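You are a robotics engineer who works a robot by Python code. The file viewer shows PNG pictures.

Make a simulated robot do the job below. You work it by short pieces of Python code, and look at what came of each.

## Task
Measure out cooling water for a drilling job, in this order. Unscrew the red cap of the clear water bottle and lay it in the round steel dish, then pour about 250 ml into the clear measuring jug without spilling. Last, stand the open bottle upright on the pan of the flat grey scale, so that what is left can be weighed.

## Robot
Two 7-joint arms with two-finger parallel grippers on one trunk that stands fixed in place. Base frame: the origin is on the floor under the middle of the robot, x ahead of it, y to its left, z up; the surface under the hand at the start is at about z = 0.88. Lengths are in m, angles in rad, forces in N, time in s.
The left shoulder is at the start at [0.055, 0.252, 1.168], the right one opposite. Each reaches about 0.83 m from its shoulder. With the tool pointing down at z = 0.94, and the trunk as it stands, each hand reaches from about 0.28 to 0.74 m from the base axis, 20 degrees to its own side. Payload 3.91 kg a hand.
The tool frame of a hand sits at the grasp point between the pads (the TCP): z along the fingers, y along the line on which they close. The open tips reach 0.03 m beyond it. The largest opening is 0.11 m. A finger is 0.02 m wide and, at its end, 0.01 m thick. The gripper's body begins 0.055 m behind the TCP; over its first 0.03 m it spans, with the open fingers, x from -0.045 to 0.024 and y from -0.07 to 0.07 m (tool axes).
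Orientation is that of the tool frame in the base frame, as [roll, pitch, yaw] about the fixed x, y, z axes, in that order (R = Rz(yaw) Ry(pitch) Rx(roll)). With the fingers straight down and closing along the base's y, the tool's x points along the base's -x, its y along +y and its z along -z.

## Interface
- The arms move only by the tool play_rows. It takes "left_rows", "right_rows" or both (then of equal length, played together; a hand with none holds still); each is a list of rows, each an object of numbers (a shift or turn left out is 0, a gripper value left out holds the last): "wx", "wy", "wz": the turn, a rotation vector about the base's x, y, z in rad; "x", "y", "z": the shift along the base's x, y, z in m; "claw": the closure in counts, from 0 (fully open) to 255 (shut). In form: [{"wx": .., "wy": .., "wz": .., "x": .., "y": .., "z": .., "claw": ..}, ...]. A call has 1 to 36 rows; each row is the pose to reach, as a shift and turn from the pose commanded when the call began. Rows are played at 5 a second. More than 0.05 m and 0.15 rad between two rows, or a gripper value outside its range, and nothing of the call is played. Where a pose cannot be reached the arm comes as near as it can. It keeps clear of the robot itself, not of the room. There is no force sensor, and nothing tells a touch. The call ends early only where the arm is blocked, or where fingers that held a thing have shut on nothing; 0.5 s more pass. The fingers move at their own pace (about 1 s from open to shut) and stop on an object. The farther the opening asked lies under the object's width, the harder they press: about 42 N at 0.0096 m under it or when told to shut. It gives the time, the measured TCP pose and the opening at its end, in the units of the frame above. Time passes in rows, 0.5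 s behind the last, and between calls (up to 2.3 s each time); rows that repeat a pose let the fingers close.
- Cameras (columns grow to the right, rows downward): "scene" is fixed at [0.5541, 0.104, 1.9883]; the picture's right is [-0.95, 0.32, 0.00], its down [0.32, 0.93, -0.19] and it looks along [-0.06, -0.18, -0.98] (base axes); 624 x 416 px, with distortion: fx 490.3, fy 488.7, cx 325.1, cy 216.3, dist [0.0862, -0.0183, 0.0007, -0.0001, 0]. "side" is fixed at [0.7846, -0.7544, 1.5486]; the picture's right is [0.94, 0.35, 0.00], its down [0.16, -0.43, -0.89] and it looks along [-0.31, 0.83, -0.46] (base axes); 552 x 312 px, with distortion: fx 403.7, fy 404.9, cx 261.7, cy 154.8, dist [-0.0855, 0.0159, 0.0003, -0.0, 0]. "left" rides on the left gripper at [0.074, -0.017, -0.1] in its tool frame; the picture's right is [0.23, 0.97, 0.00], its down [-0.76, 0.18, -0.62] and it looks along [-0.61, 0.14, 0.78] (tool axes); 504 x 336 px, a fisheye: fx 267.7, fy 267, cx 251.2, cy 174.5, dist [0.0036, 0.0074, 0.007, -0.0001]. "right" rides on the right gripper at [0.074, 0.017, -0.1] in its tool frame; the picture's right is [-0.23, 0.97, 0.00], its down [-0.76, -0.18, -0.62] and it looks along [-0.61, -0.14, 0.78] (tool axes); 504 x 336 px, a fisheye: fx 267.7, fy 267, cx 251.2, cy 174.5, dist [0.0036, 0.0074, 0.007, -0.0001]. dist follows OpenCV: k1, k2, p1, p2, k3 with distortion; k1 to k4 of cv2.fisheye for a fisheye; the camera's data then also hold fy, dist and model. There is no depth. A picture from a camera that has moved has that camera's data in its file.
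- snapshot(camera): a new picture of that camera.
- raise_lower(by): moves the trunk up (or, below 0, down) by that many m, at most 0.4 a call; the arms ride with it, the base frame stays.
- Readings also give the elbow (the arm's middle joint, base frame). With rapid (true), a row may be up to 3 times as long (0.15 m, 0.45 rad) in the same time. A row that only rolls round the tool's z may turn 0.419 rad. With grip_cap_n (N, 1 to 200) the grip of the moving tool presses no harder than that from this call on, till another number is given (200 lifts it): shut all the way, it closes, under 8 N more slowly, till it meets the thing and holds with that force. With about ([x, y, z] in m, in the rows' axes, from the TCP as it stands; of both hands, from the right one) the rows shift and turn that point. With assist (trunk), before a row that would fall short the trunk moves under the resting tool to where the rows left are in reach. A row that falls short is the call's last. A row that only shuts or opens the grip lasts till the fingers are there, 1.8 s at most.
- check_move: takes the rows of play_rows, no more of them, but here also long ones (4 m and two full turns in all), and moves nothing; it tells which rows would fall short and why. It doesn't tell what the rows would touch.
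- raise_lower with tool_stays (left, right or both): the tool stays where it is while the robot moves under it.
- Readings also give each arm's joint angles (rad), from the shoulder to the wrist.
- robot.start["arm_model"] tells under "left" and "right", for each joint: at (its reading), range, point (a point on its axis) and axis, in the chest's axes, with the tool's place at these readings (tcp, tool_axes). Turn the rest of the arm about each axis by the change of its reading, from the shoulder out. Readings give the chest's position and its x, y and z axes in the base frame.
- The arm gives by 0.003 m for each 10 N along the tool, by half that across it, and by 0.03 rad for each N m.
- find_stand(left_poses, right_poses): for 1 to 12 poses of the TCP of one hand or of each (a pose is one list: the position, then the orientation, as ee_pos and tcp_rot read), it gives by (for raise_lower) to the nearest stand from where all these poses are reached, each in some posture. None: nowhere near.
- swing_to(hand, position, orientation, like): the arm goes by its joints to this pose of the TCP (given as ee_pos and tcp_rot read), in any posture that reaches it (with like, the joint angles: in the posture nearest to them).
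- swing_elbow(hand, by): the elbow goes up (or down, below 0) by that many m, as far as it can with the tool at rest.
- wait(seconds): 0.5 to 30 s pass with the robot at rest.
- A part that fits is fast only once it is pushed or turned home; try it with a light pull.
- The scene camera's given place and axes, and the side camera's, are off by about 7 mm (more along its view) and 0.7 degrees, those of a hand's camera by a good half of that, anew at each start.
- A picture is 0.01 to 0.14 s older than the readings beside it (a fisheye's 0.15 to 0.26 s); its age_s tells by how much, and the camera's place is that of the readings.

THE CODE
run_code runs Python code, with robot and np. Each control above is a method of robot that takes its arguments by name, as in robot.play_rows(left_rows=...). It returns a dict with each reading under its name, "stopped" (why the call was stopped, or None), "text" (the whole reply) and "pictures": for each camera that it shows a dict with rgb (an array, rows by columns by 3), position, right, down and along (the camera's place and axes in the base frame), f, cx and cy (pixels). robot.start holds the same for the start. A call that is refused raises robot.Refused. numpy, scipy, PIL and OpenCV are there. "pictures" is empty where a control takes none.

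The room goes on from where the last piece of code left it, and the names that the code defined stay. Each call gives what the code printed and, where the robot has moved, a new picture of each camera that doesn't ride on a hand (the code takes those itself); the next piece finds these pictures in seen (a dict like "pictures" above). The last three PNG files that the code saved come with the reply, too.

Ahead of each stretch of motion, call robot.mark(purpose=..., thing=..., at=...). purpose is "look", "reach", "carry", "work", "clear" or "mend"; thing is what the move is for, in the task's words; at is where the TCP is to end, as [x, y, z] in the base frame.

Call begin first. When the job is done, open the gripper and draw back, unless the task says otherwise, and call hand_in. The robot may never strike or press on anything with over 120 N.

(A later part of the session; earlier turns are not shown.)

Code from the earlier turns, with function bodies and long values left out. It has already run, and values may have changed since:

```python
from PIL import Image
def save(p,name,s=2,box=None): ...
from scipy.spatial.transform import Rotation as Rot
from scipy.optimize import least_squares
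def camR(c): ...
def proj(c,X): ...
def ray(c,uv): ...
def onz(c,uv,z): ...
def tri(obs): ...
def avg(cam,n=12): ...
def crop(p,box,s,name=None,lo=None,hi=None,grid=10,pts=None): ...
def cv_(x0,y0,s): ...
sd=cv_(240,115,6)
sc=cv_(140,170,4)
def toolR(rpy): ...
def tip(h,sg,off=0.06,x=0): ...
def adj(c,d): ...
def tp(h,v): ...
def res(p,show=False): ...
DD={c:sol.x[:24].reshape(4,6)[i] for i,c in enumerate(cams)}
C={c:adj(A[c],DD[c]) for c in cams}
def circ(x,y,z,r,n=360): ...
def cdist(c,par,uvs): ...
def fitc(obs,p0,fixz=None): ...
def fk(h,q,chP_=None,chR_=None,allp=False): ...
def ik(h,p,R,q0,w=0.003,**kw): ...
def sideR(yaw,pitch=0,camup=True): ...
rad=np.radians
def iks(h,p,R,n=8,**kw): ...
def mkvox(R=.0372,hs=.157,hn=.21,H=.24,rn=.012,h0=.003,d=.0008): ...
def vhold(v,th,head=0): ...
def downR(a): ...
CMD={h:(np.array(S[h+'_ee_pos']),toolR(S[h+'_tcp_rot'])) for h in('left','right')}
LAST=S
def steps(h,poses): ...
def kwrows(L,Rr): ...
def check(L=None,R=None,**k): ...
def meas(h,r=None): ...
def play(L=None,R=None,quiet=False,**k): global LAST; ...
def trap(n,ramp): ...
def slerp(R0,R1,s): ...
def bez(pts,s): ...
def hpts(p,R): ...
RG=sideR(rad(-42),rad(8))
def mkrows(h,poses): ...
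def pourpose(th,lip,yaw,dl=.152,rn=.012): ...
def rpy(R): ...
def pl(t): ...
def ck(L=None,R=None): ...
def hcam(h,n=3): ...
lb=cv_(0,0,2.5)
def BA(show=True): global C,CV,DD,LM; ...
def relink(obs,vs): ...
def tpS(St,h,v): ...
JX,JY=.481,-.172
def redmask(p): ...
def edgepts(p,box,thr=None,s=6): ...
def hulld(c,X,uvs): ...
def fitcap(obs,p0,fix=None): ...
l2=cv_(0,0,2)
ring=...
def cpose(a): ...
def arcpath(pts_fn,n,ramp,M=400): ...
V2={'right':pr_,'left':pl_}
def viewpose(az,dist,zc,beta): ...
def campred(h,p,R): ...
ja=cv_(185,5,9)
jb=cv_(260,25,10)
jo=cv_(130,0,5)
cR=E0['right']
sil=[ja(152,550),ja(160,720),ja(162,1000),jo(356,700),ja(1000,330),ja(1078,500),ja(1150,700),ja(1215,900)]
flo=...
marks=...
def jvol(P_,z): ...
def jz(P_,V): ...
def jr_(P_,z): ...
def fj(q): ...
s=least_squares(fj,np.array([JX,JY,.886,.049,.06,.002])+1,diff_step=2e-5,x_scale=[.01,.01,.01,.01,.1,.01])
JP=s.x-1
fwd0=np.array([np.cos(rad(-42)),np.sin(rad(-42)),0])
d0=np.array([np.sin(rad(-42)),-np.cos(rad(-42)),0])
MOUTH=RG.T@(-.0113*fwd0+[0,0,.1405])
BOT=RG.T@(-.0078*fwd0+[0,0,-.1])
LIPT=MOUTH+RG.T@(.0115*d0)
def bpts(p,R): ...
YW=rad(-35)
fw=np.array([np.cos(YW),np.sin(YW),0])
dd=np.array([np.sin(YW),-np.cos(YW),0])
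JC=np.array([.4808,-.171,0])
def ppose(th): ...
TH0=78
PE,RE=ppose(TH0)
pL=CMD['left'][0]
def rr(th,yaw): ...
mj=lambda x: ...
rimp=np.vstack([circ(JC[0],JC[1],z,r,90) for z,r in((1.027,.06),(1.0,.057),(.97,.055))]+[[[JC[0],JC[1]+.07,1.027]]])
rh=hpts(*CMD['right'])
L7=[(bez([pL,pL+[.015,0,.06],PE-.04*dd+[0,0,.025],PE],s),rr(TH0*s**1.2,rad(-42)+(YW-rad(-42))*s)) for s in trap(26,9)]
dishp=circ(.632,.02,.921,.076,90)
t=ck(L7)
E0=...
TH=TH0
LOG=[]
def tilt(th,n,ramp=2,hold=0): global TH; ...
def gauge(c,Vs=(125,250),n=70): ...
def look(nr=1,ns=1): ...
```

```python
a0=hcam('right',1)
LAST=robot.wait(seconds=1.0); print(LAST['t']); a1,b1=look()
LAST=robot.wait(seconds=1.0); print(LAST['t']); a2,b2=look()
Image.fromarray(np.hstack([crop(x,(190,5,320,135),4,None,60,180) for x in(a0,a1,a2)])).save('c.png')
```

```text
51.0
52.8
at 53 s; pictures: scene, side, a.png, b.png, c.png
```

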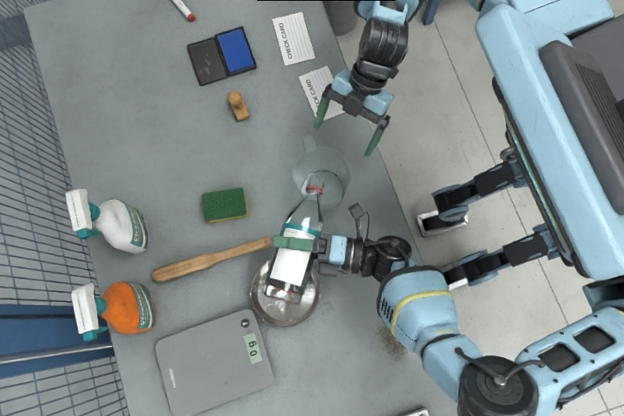

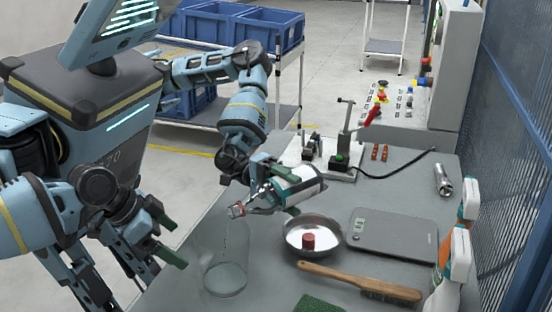

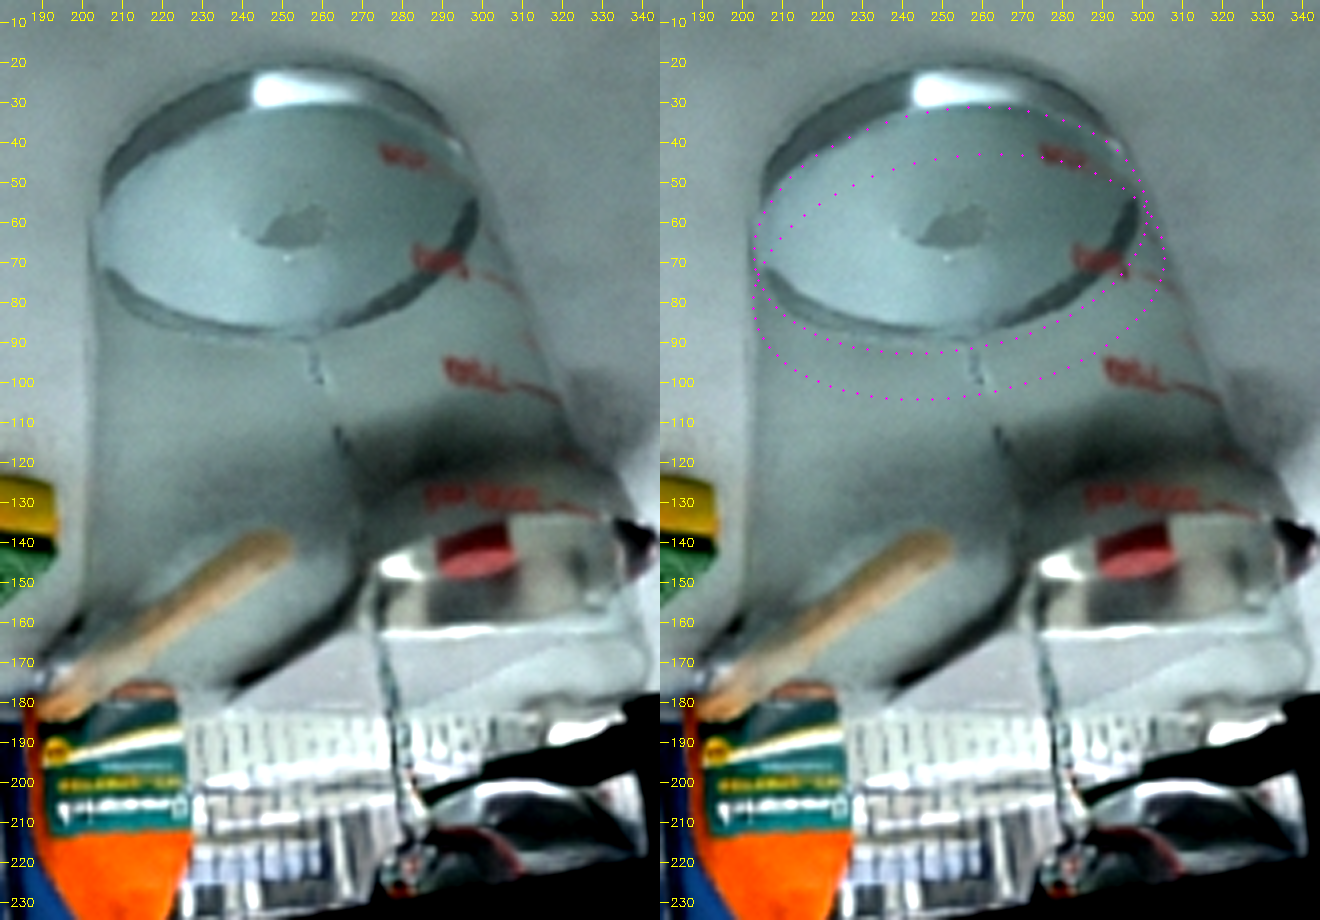

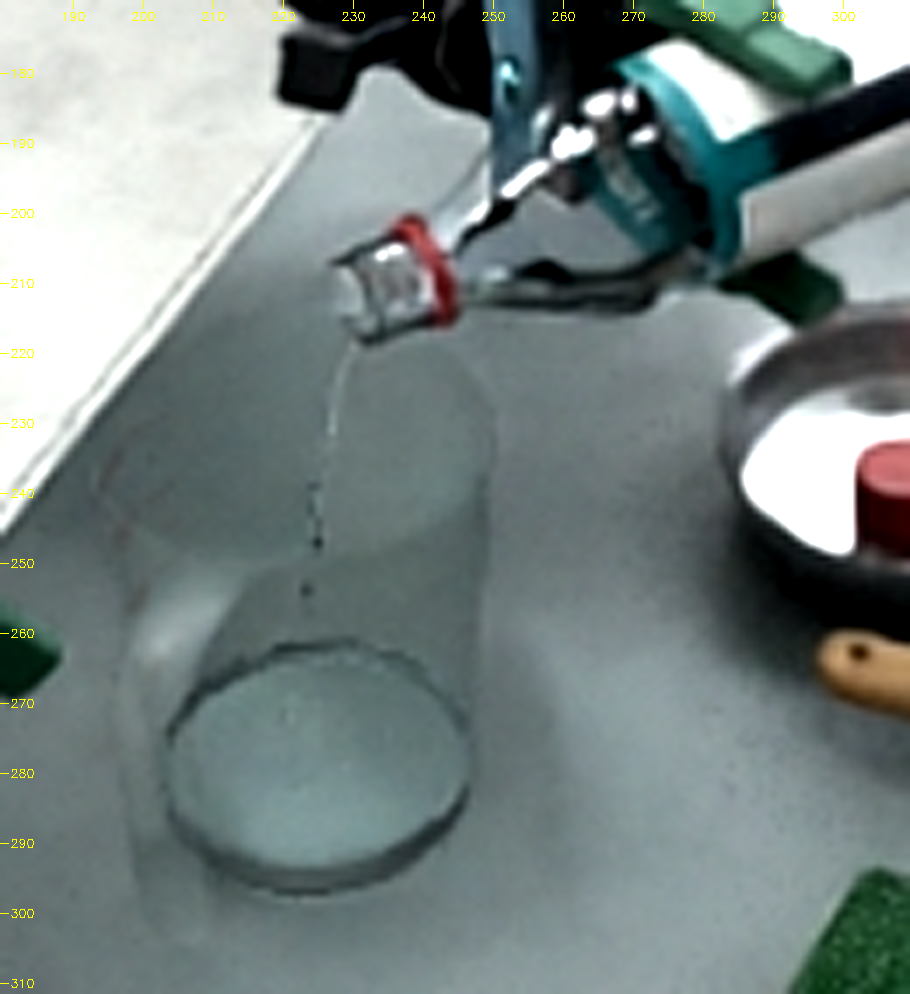

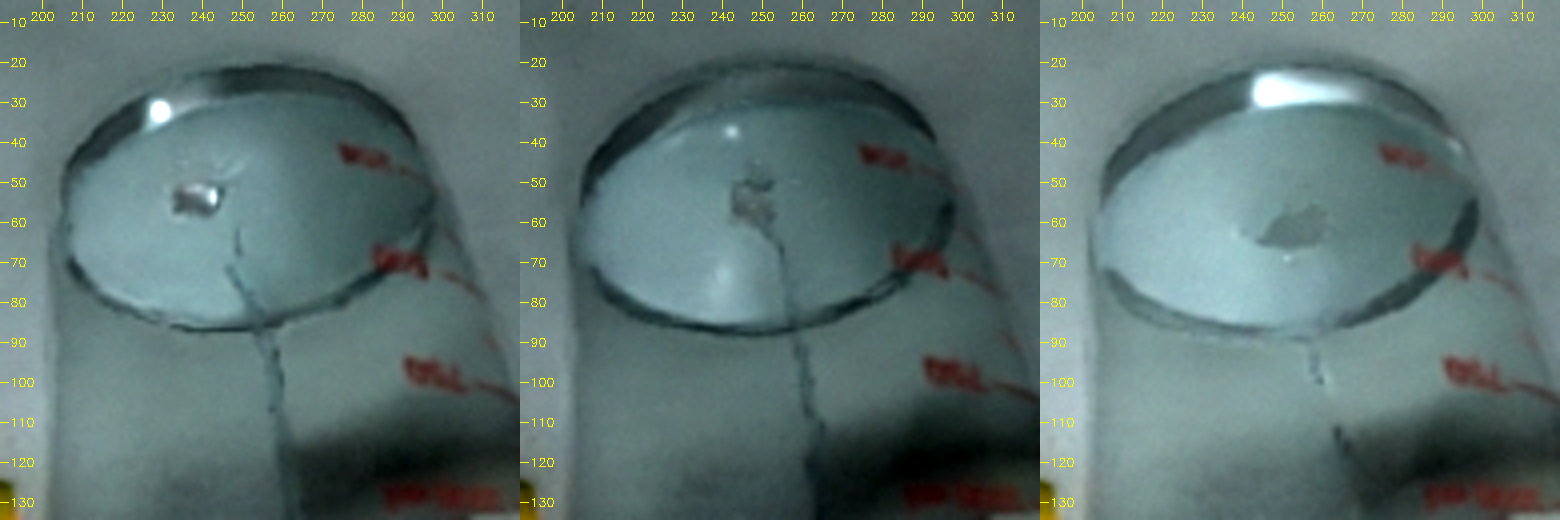

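```python
a3=hcam('right',1)
tilt(94,8,2,hold=8)
a4,b4=look()
Image.fromarray(np.hstack([crop(x,(190,5,320,125),6,None,60,180) for x in(a3,a4)])).save('c.png')
```

```text
t 58.4 tilt 93.77 lip [ 0.4938 -0.1534  1.0485] 0.0719 None
at 58 s; pictures: scene, side, a.png, b.png, c.png
```

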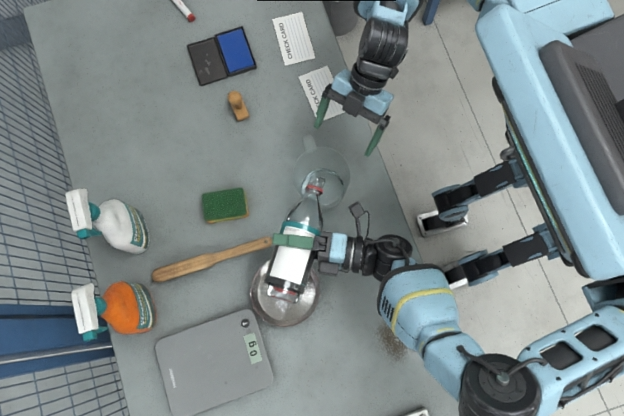

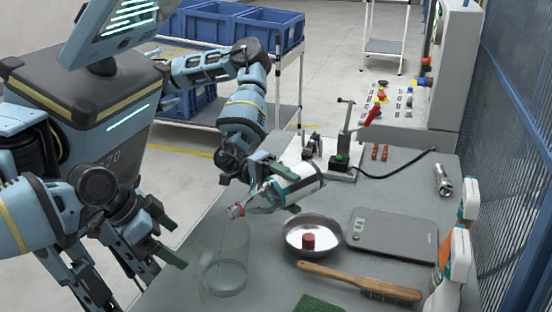

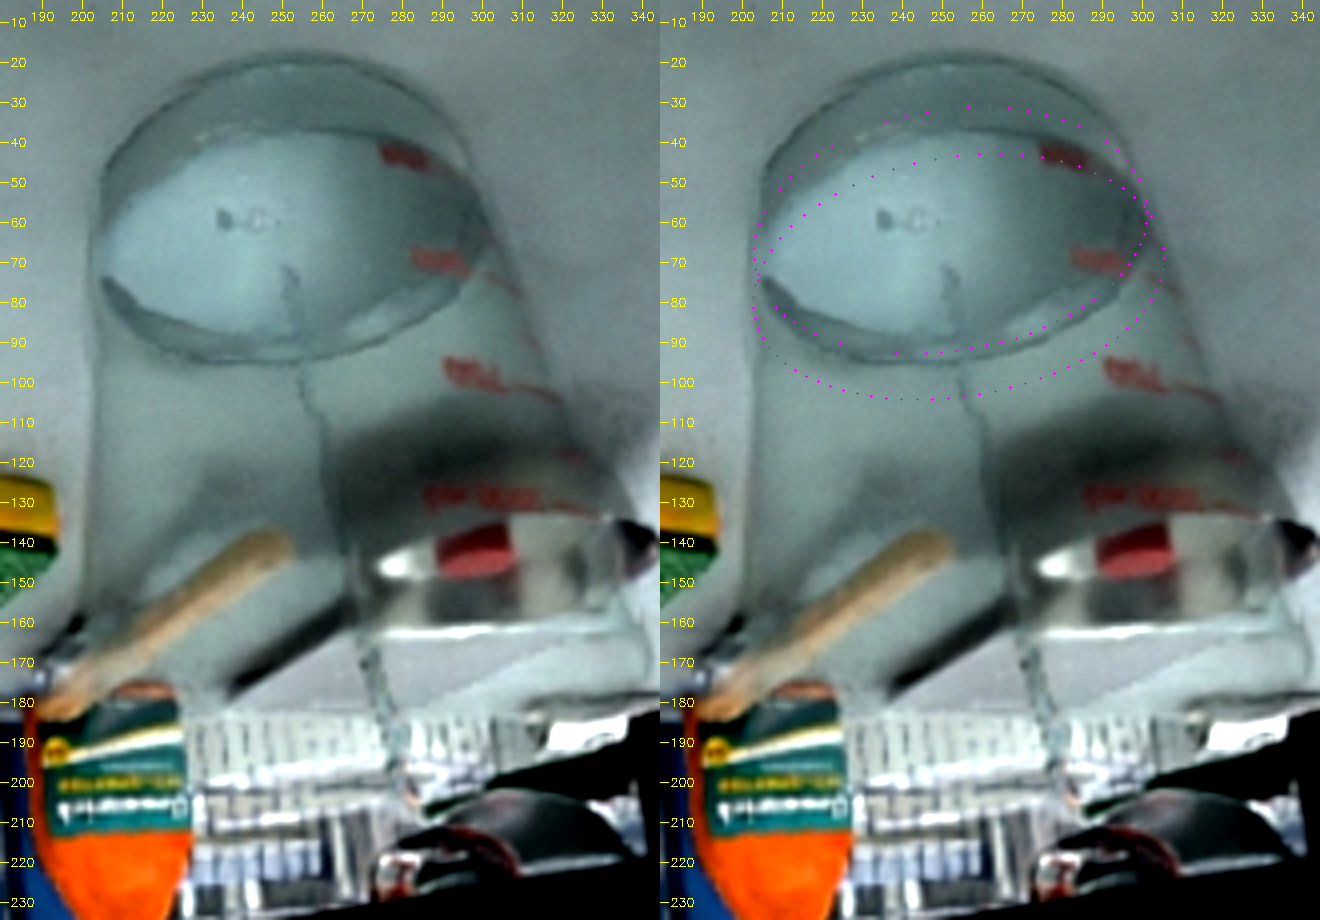

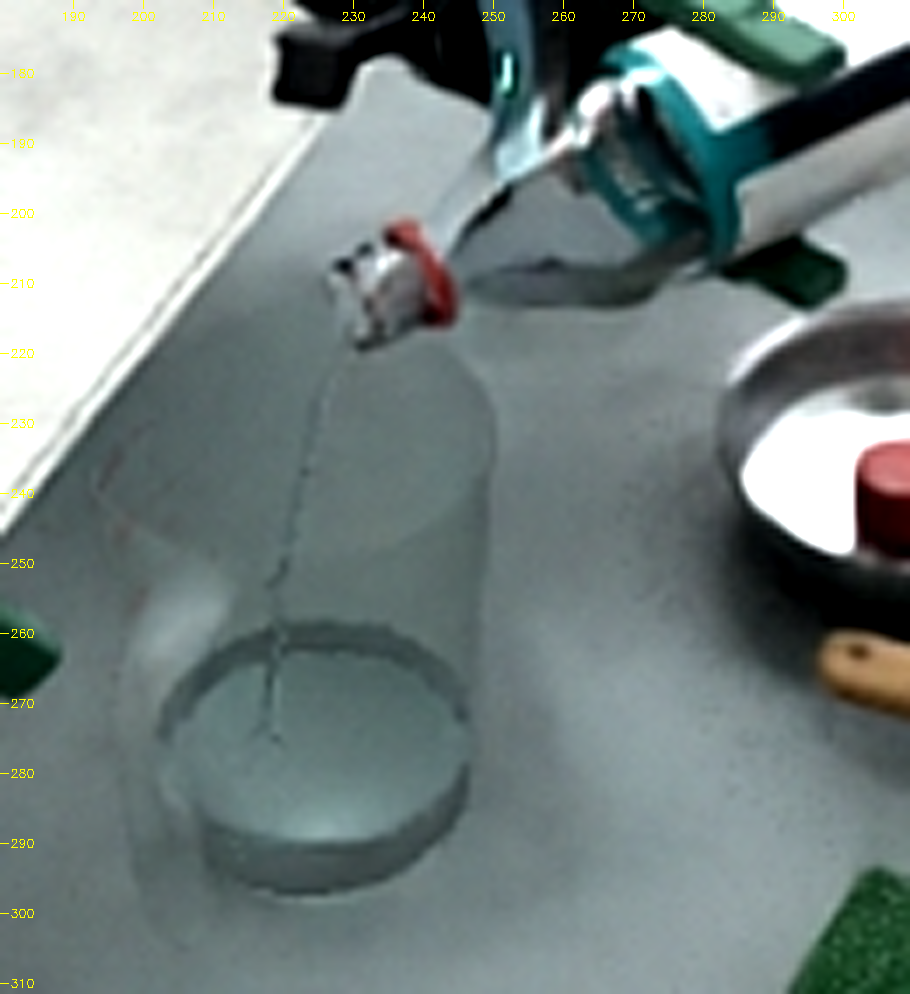

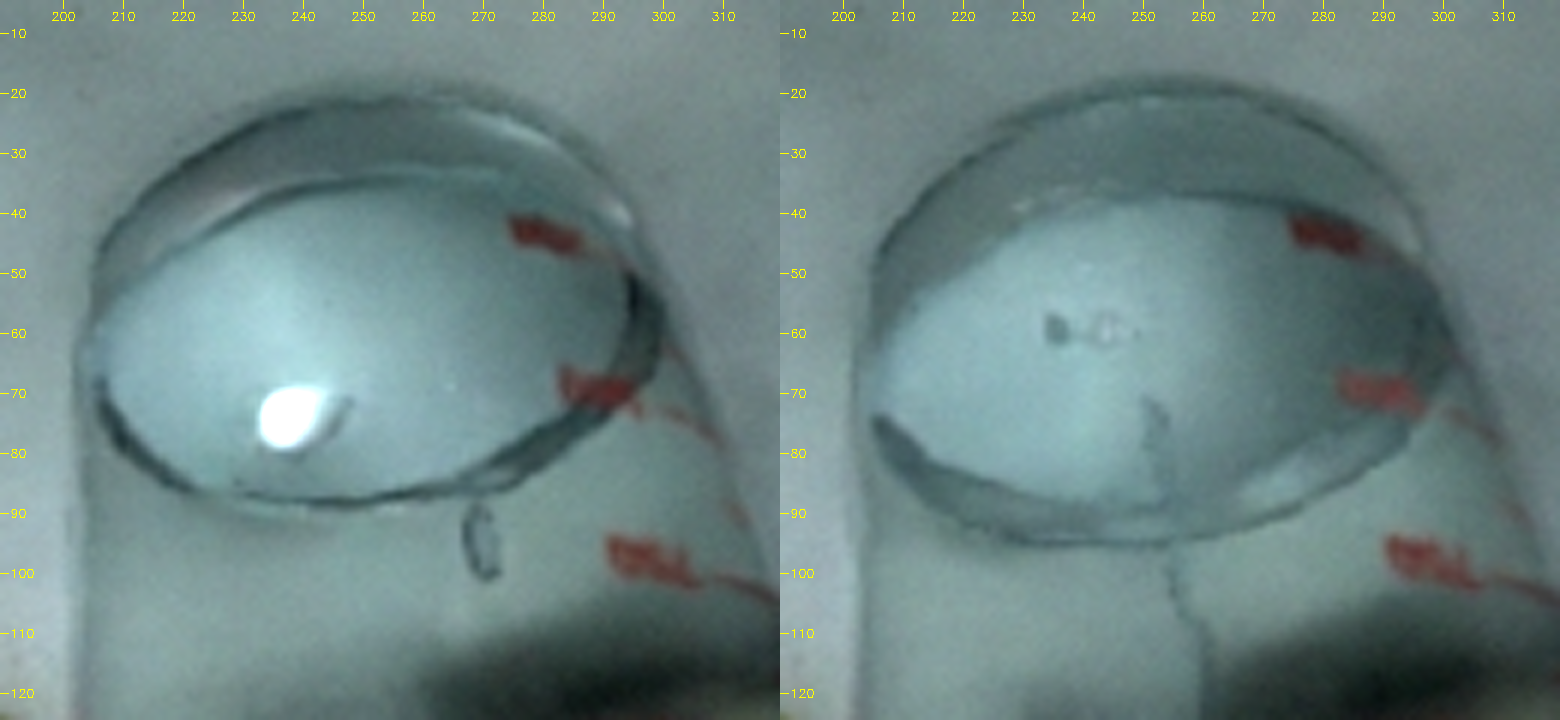

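```python
a5,b5=look(2,1)
w3=cv_(190,5,6); w4=cv_(190-130,5,6)
WAT=[[w3(*p) for p in[(120,292),(200,235),(300,190),(420,170),(520,178),(620,222),(664,320),(640,385),(590,435),(500,487),(340,508),(170,480),(110,430)]],
     [w4(*p) for p in[(900,315),(980,245),(1080,203),(1200,193),(1300,205),(1400,248),(1445,310),(1410,435),(1300,508),(1170,545),(1050,544),(950,515),(880,440)]]]
botw=[w3(*p) for p in[(100,250),(170,170),(260,118),(380,98),(500,115),(590,165)]]+[w4(*p) for p in[(885,245),(950,165),(1160,90),(1290,112),(1370,165)]]
def fj2(q):
    P_=q[:6]-1; Vs=q[6:]*100
    X=np.vstack([circ(P_[0],P_[1],z,jr_(P_,z),360) for z in(P_[2],1.02)])
    r=hulld(cR,X,sil)+cdist(cR,[P_[0],P_[1],P_[2],P_[3]-P_[5]],botw)+list(.5*np.array(cdist(cR,[P_[0],P_[1],P_[2],P_[3]-P_[5]],flo[2:6])))
    for V,uv in marks.items():
        z=jz(P_,V); r+=list(2*np.array(cdist(cR,[P_[0],P_[1],z,jr_(P_,z)],uv)))
    for V,uv in zip(Vs,WAT):
        z=jz(P_,V); r+=cdist(cR,[P_[0],P_[1],z,jr_(P_,z)-P_[5]],uv)
    return np.r_[r,(P_[5]-.002)/.001]
s=least_squares(fj2,np.r_[JP+1,1.2,1.8],diff_step=3e-5,x_scale=[.01,.01,.01,.01,.1,.01,1,1]); JP=s.x[:6]-1
print(JP.round(4),s.x[6:]*100,s.fun.round(1))
def gauge(c,Vs=(200,250),n=70):
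    return np.vstack([proj(c,circ(JP[0],JP[1],jz(JP,V),jr_(JP,jz(JP,V))-JP[5],n)) for V in Vs])
for V in(0,100,150,200,225,250,275): g=gauge(cR,[V],360); print(V,g[:,1].min().round(1),g[:,1].max().round(1))
Image.fromarray(np.hstack([crop(a5,(190,5,320,125),6,None,60,180),crop(a5,(190,5,320,125),6,None,60,180,pts=gauge(cR))])).save('c.png')
```

```text
[ 0.4812 -0.1655  0.8818  0.051   0.0661  0.0032] [129.12049421 174.25342104] [-0.7  0.3  0.8 -0.9  1.6 -0.1 -0.   0.8 -0.7  0.2 -0.2  0.5  1.   0.7
 -0.3 -0.5 -0.8 -0.   0.7 -0.2 -0.7 -0.5 -0.6  0.2 -0.8 -1.   0.1  0.3
  0.   0.1 -0.  -0.8  0.4  0.4  0.2  0.2 -0.2 -0.8  0.3 -0.4  1.6  1.4
  0.9  0.  -1.2 -0.8 -0.3  0.2  0.1  2.1  1.1  0.5 -0.8 -0.9 -0.8  0.5
  0.7  0.  -0.1 -0.3 -0.1 -0.4 -0.2 -0.2  0.3  1.2]
0 20.2 78.9
100 29.2 88.5
150 33.9 93.3
200 38.6 98.1
225 41.1 100.5
250 43.5 102.9
275 46.0 105.3
at 61 s; pictures: a.png, b.png, c.png
```

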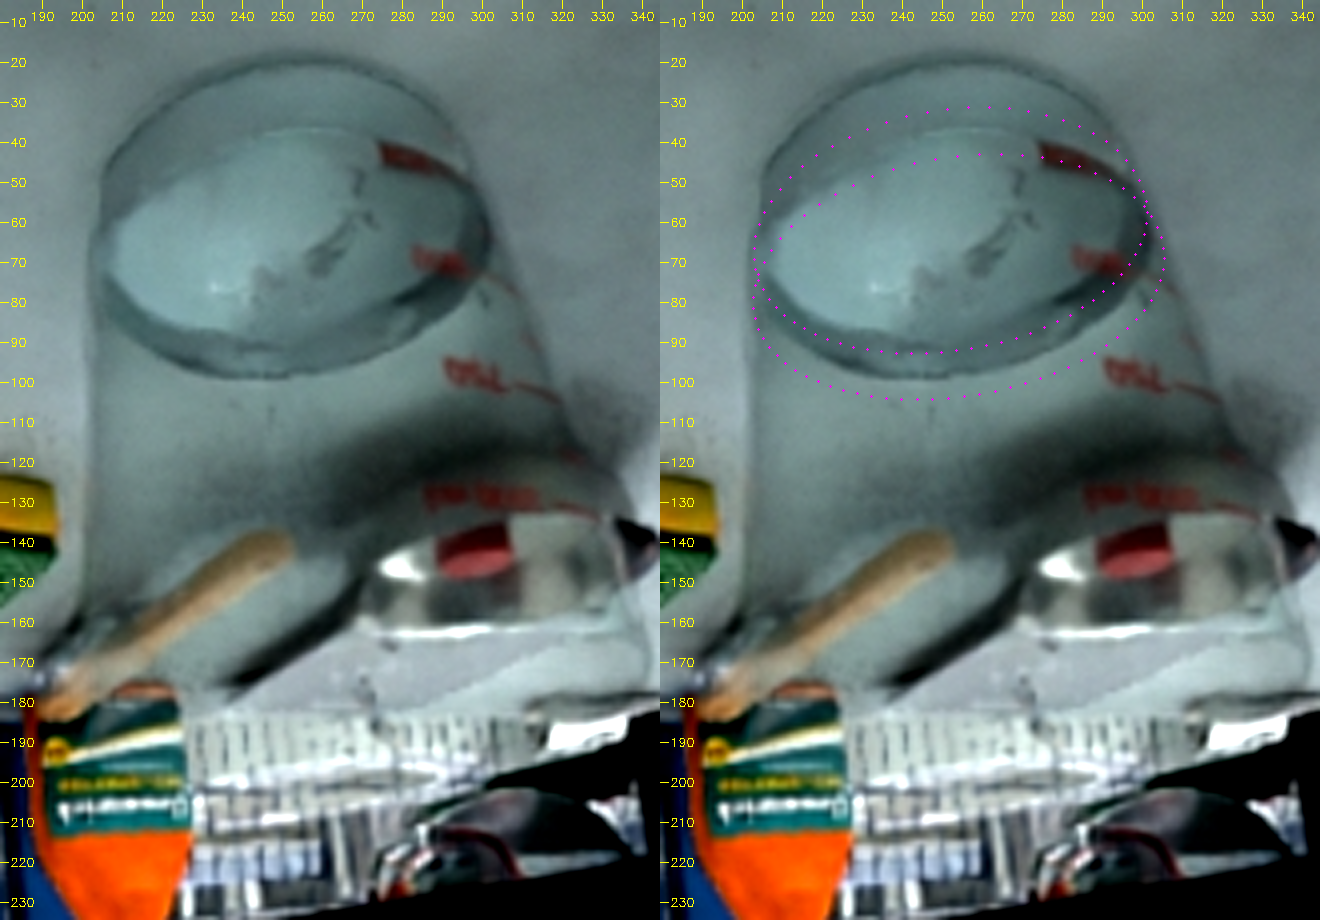

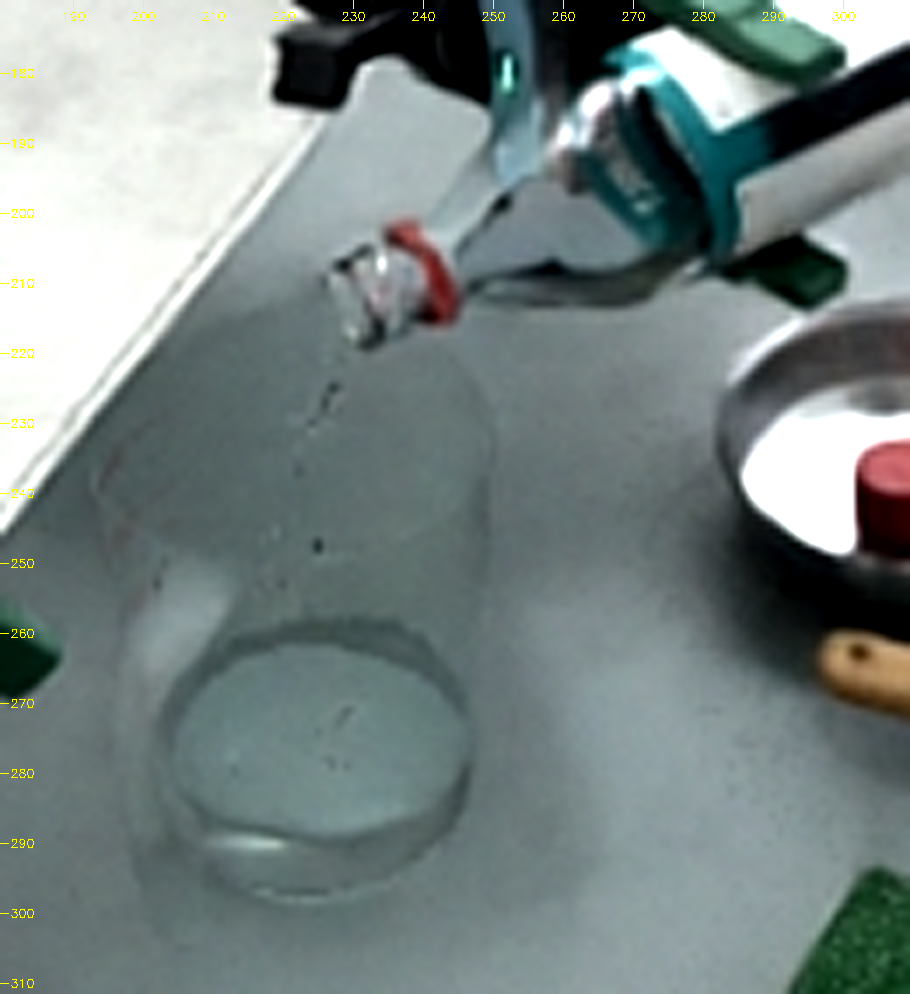

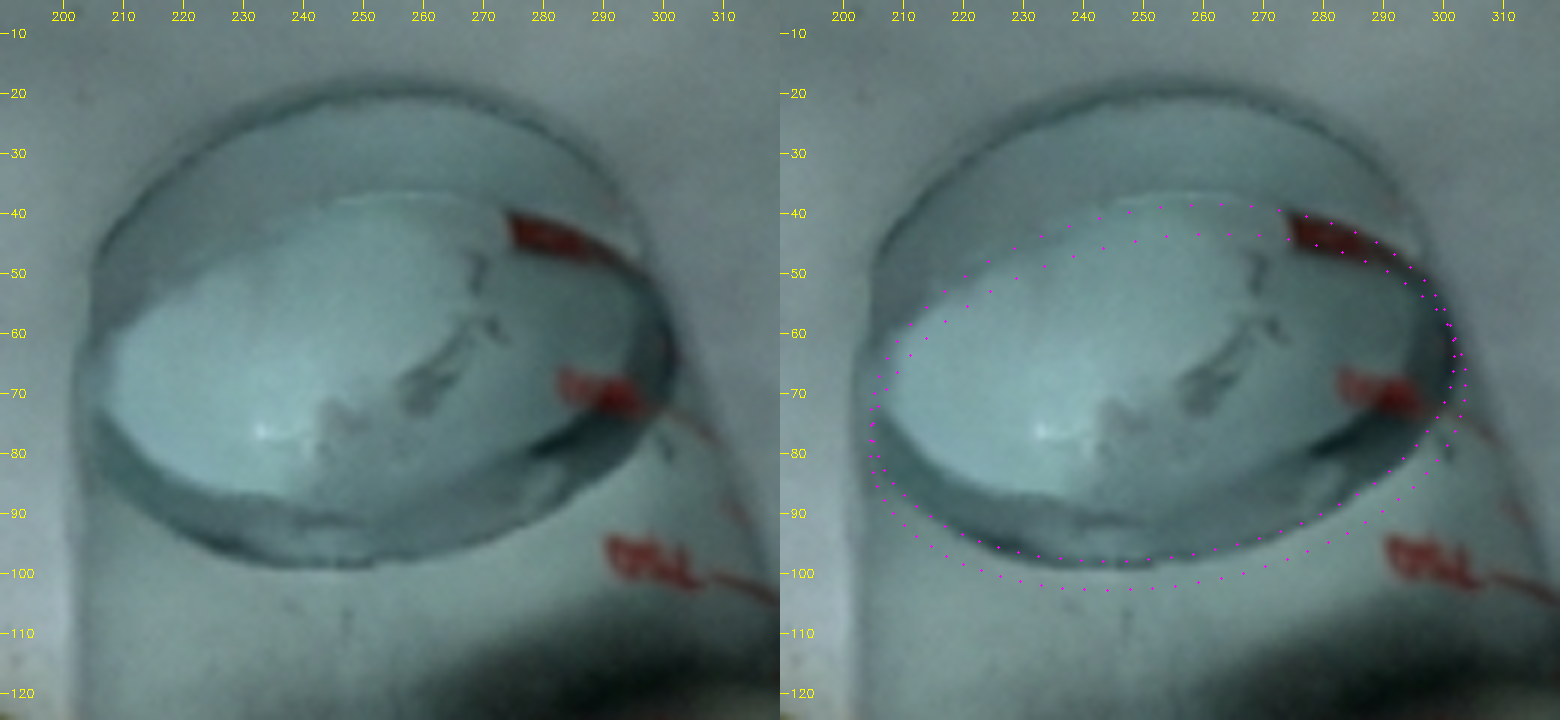

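```python
a6=hcam('right',2)
tilt(96,5,1,hold=8)
a7,b7=look(2,1)
Image.fromarray(np.hstack([crop(x,(190,5,320,125),6,None,60,180,pts=gauge(cR)) for x in(a6,a7)])).save('c.png')
```

```text
t 65.8 tilt 95.9 lip [ 0.4946 -0.1531  1.0499] 0.0718 None
at 66 s; pictures: scene, side, a.png, b.png, c.png
```

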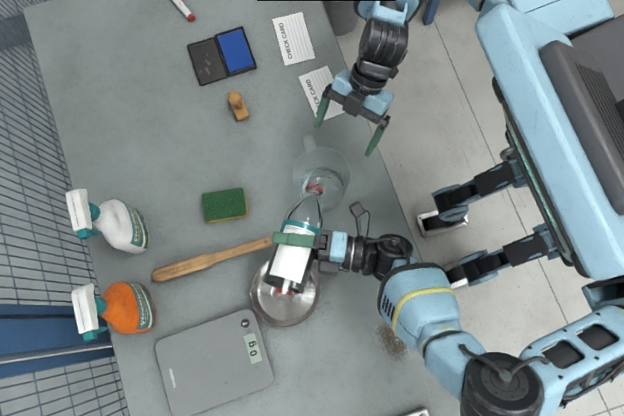

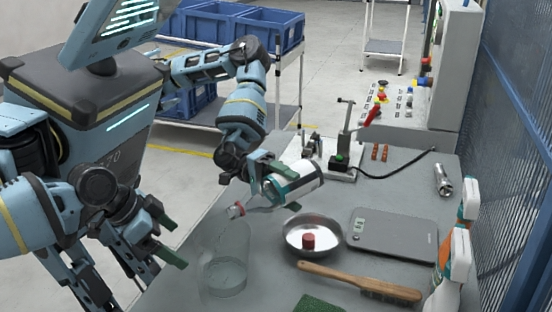

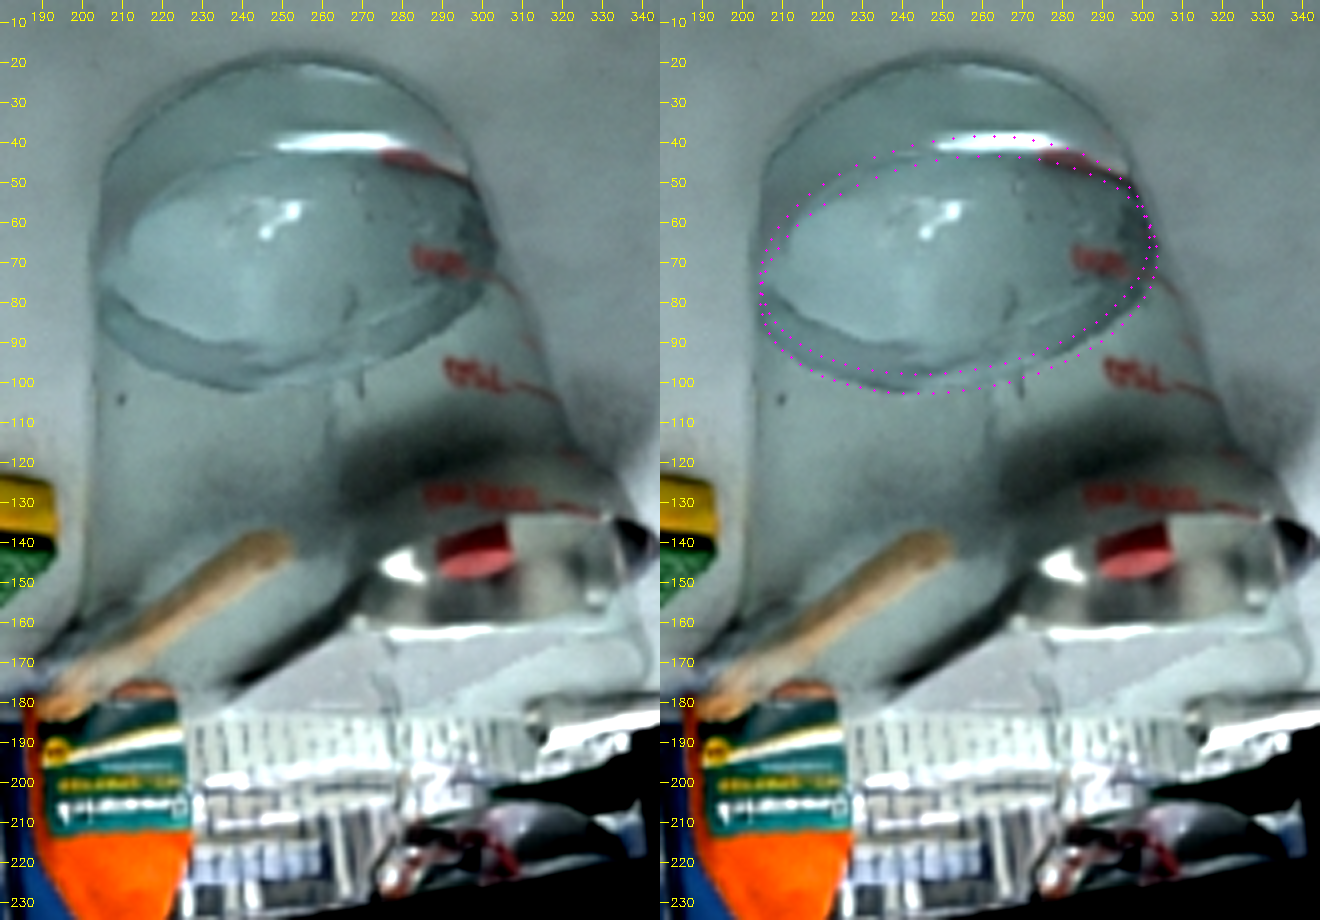

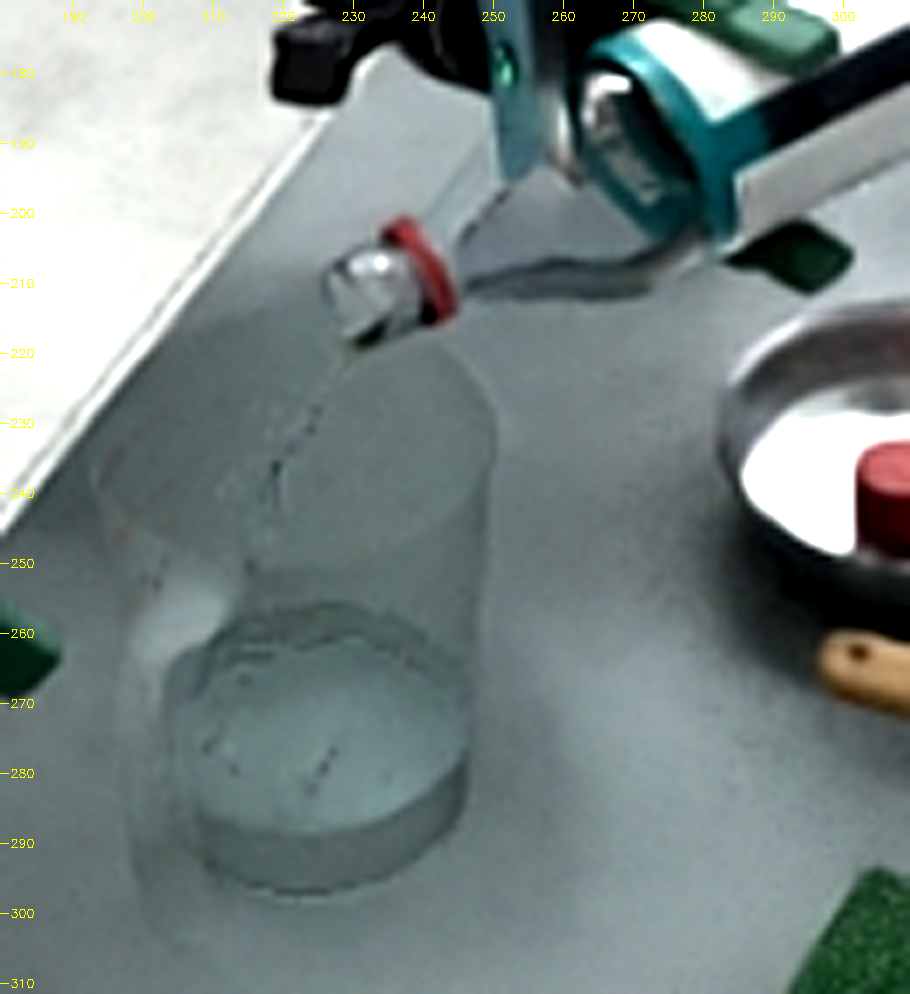

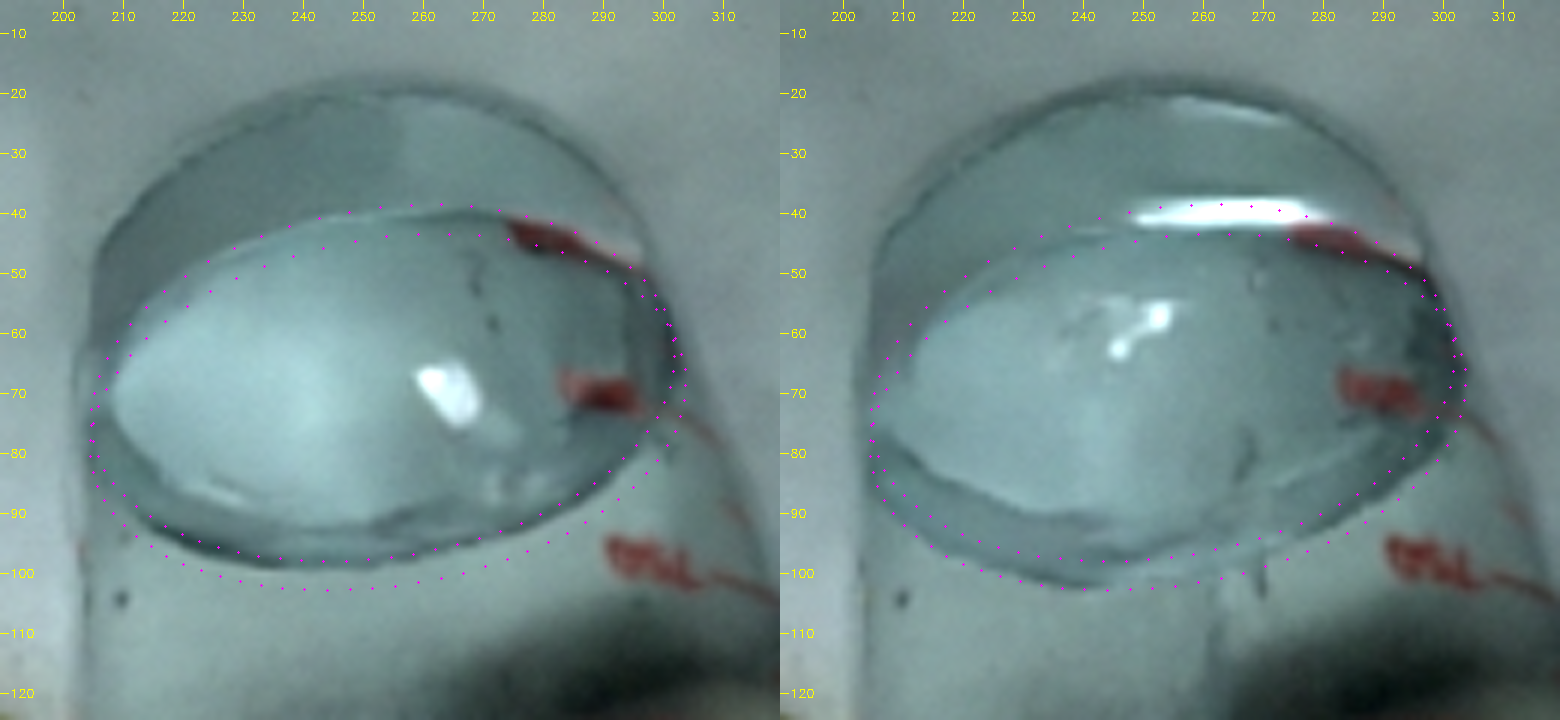

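```python
tilt(78,9,3)
a8,b8=look(3,2)
Image.fromarray(np.hstack([crop(a8,(190,5,320,125),6,None,60,180),crop(a8,(190,5,320,125),6,None,60,180,pts=gauge(cR,[250]))])).save('c.png')
```

```text
t 70.4 tilt 77.89 lip [ 0.496  -0.152   1.0647] 0.0718 None
at 70 s; pictures: scene, side, a.png, b.png, c.png
```

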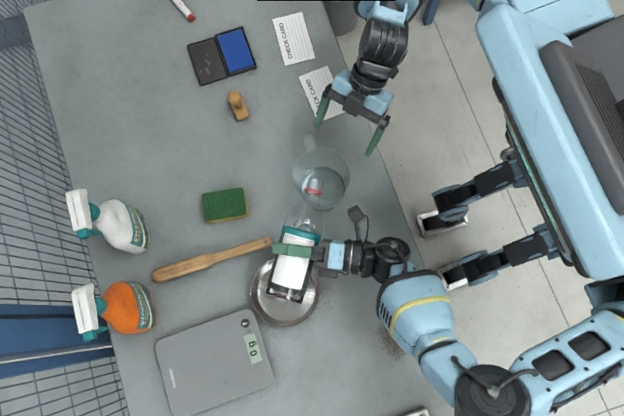

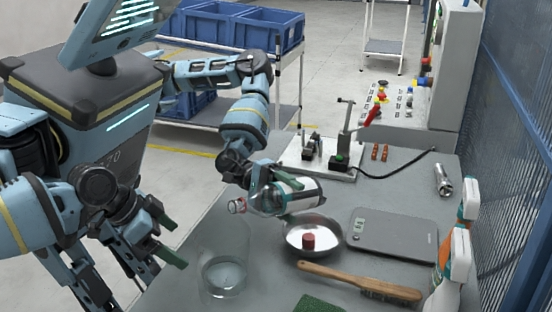

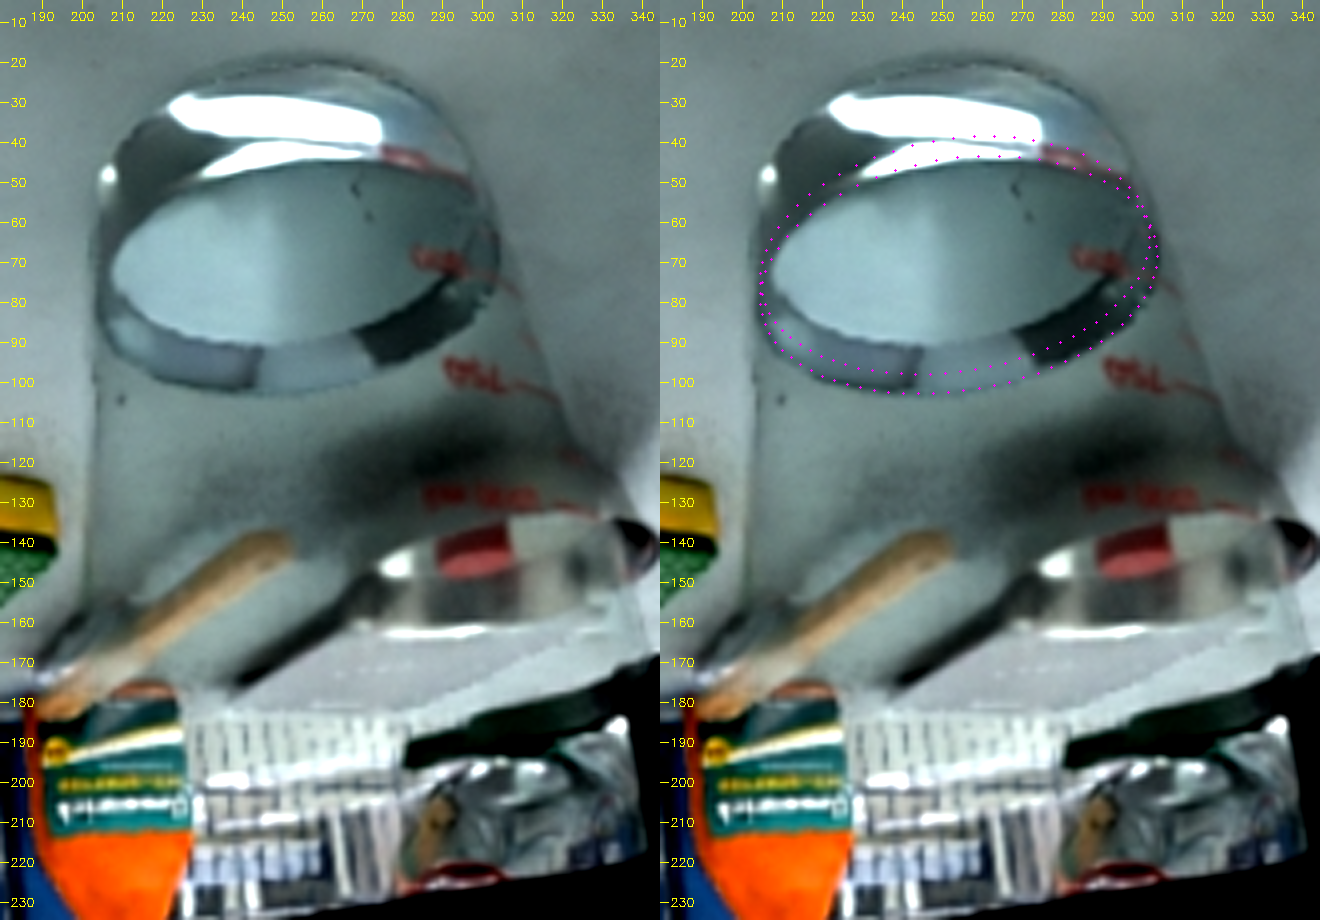

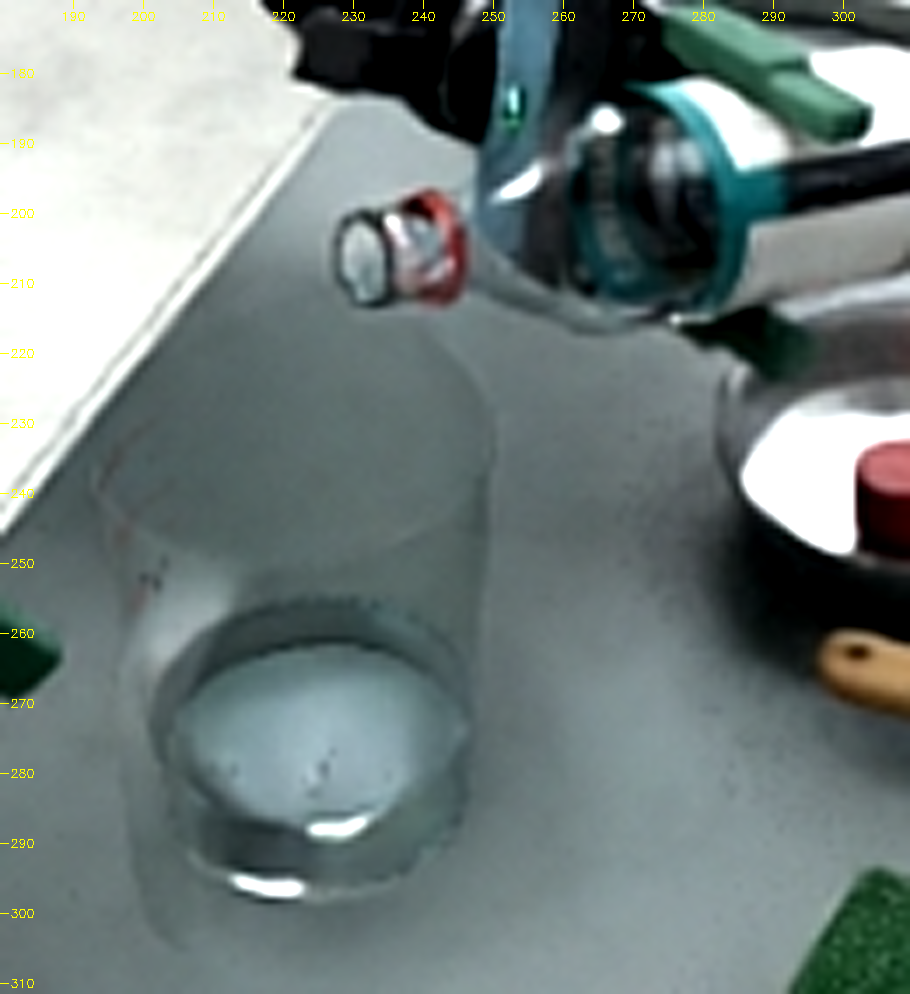

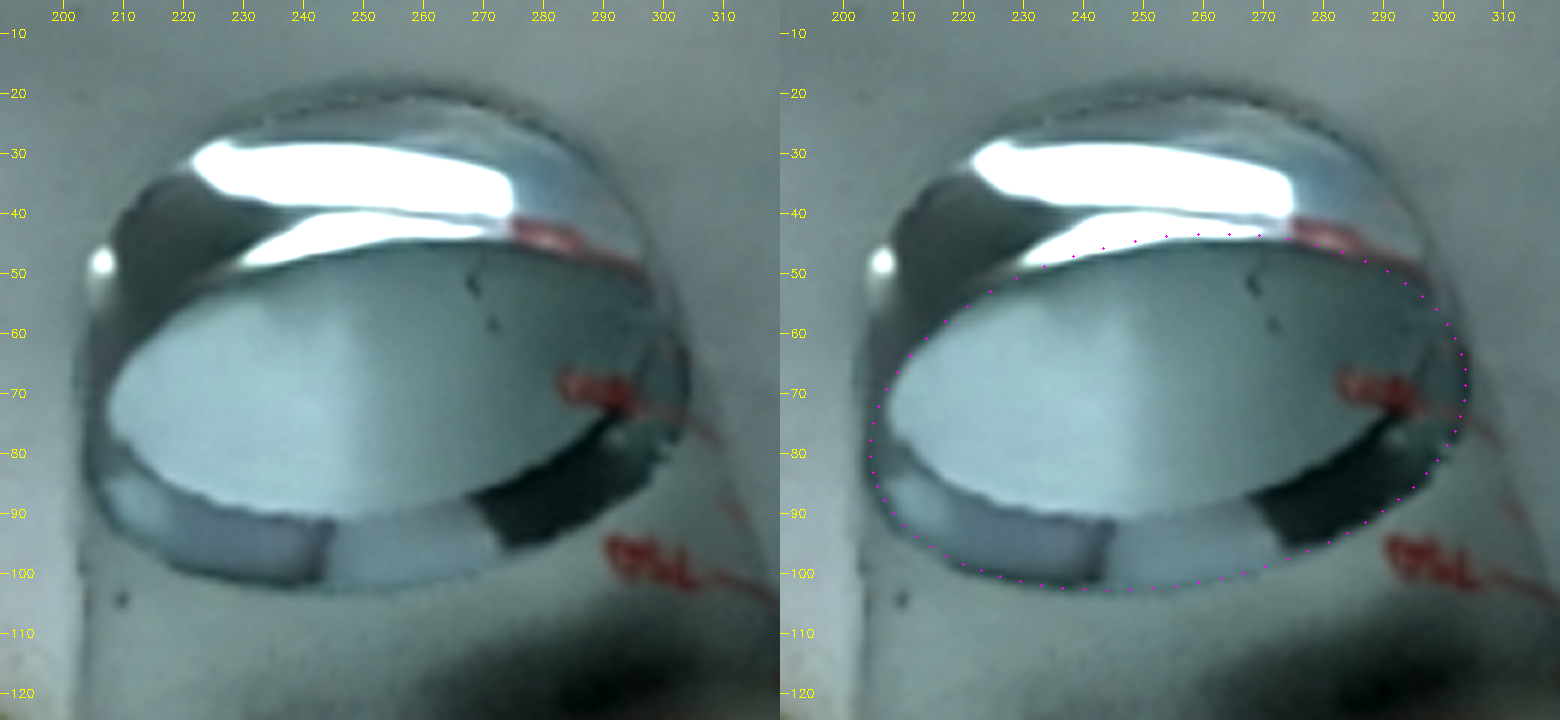

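```python
cs=np.array([onz(C['scene'],sc(*p),.895) for p in[(447,548),(540,858),(55,688),(150,1005)]]); print(cs.round(3),cs.mean(0).round(3))
print('spray',onz(C['scene'],(150,308),.9).round(3),onz(C['scene'],(130,334),.97).round(3),onz(C['scene'],(90,338),1.1).round(3))
print('logo',tri([(C['side'],sd(1136,740)),(C['scene'],sc(131,832)),(CV['r1'],lb(172,395)),(V2['left'],l2(146,102))]))
print('disp',tri([(C['side'],sd(714,661)),(C['scene'],sc(451,714)),(V2['left'],l2(187,191))]))
YS=rad(-18); RS=sideR(YS,rad(8.8)); SB=np.array([.828,.110])
o=RS@BOT; PS=np.array([SB[0]-o[0],SB[1]-o[1],.9965]); print(PS)
pL=CMD['left'][0]; top=PS+[0,0,.012]
L8=[]
for s in trap(28,9):
    u=min(1,s/.8); u=1-(1-u)**1.5
    L8.append((bez([pL,pL-.07*dd+[0,0,.02],[.76,.11,1.07],top+[0,0,.05],top],s),slerp(RE,RS,u)))
print('jug',min(np.linalg.norm(bpts(*t)[:,None]-rimp,axis=2).min() for t in L8),'dish',min(np.linalg.norm(bpts(*t)[:,None]-dishp,axis=2).min() for t in L8))
print([(t[0][0].round(3),bpts(*t)[:,2].min().round(3)) for t in L8[::2]])
check(L8+[(PS,RS),(PS-[0,0,.004],RS),(PS-.05*RS[:,2],RS),(PS-.1*RS[:,2],RS)])
a9=hcam('right',3)
Image.fromarray(np.hstack([crop(a9,(190,5,320,125),6,None,60,180),crop(a9,(190,5,320,125),6,None,60,180,pts=gauge(cR,[250]))])).save('c.png')
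```

```text
[[0.713 0.026 0.895]
 [0.714 0.194 0.895]
 [0.932 0.026 0.895]
 [0.924 0.195 0.895]] [0.821 0.11  0.895]
spray [ 0.919 -0.044  0.9  ] [0.945 0.002 0.97 ] [ 0.96  -0.002  1.1  ]
logo (array([0.91304396, 0.10929311, 0.89666734]), [array([ 0.1, -0.3]), array([-0.6, -0.2]), array([0.7, 0.6]), array([0.9, 0.3])])
disp (array([0.73670673, 0.10926203, 0.89515991]), [array([ 0.2, -0.2]), array([ 0.1, -0.2]), array([0.1, 0.2])])
[0.8367454  0.10715845 0.9965    ]
jug 0.018442207589420268 dish 0.03515151786185398
[(np.float64(0.584), np.float64(0.986)), (np.float64(0.589), np.float64(0.982)), (np.float64(0.6), np.float64(0.976)), (np.float64(0.618), np.float64(0.968)), (np.float64(0.646), np.float64(0.961)), (np.float64(0.683), np.float64(0.956)), (np.float64(0.721), np.float64(0.954)), (np.float64(0.756), np.float64(0.952)), (np.float64(0.788), np.float64(0.95)), (np.float64(0.812), np.float64(0.943)), (np.float64(0.827), np.float64(0.933)), (np.float64(0.834), np.float64(0.922)), (np.float64(0.836), np.float64(0.914)), (np.float64(0.837), np.float64(0.909))]
L 32 (np.float64(0.0508), 0.1124)
every row is in reach
at 70 s; pictures: scene, side, c.png
```

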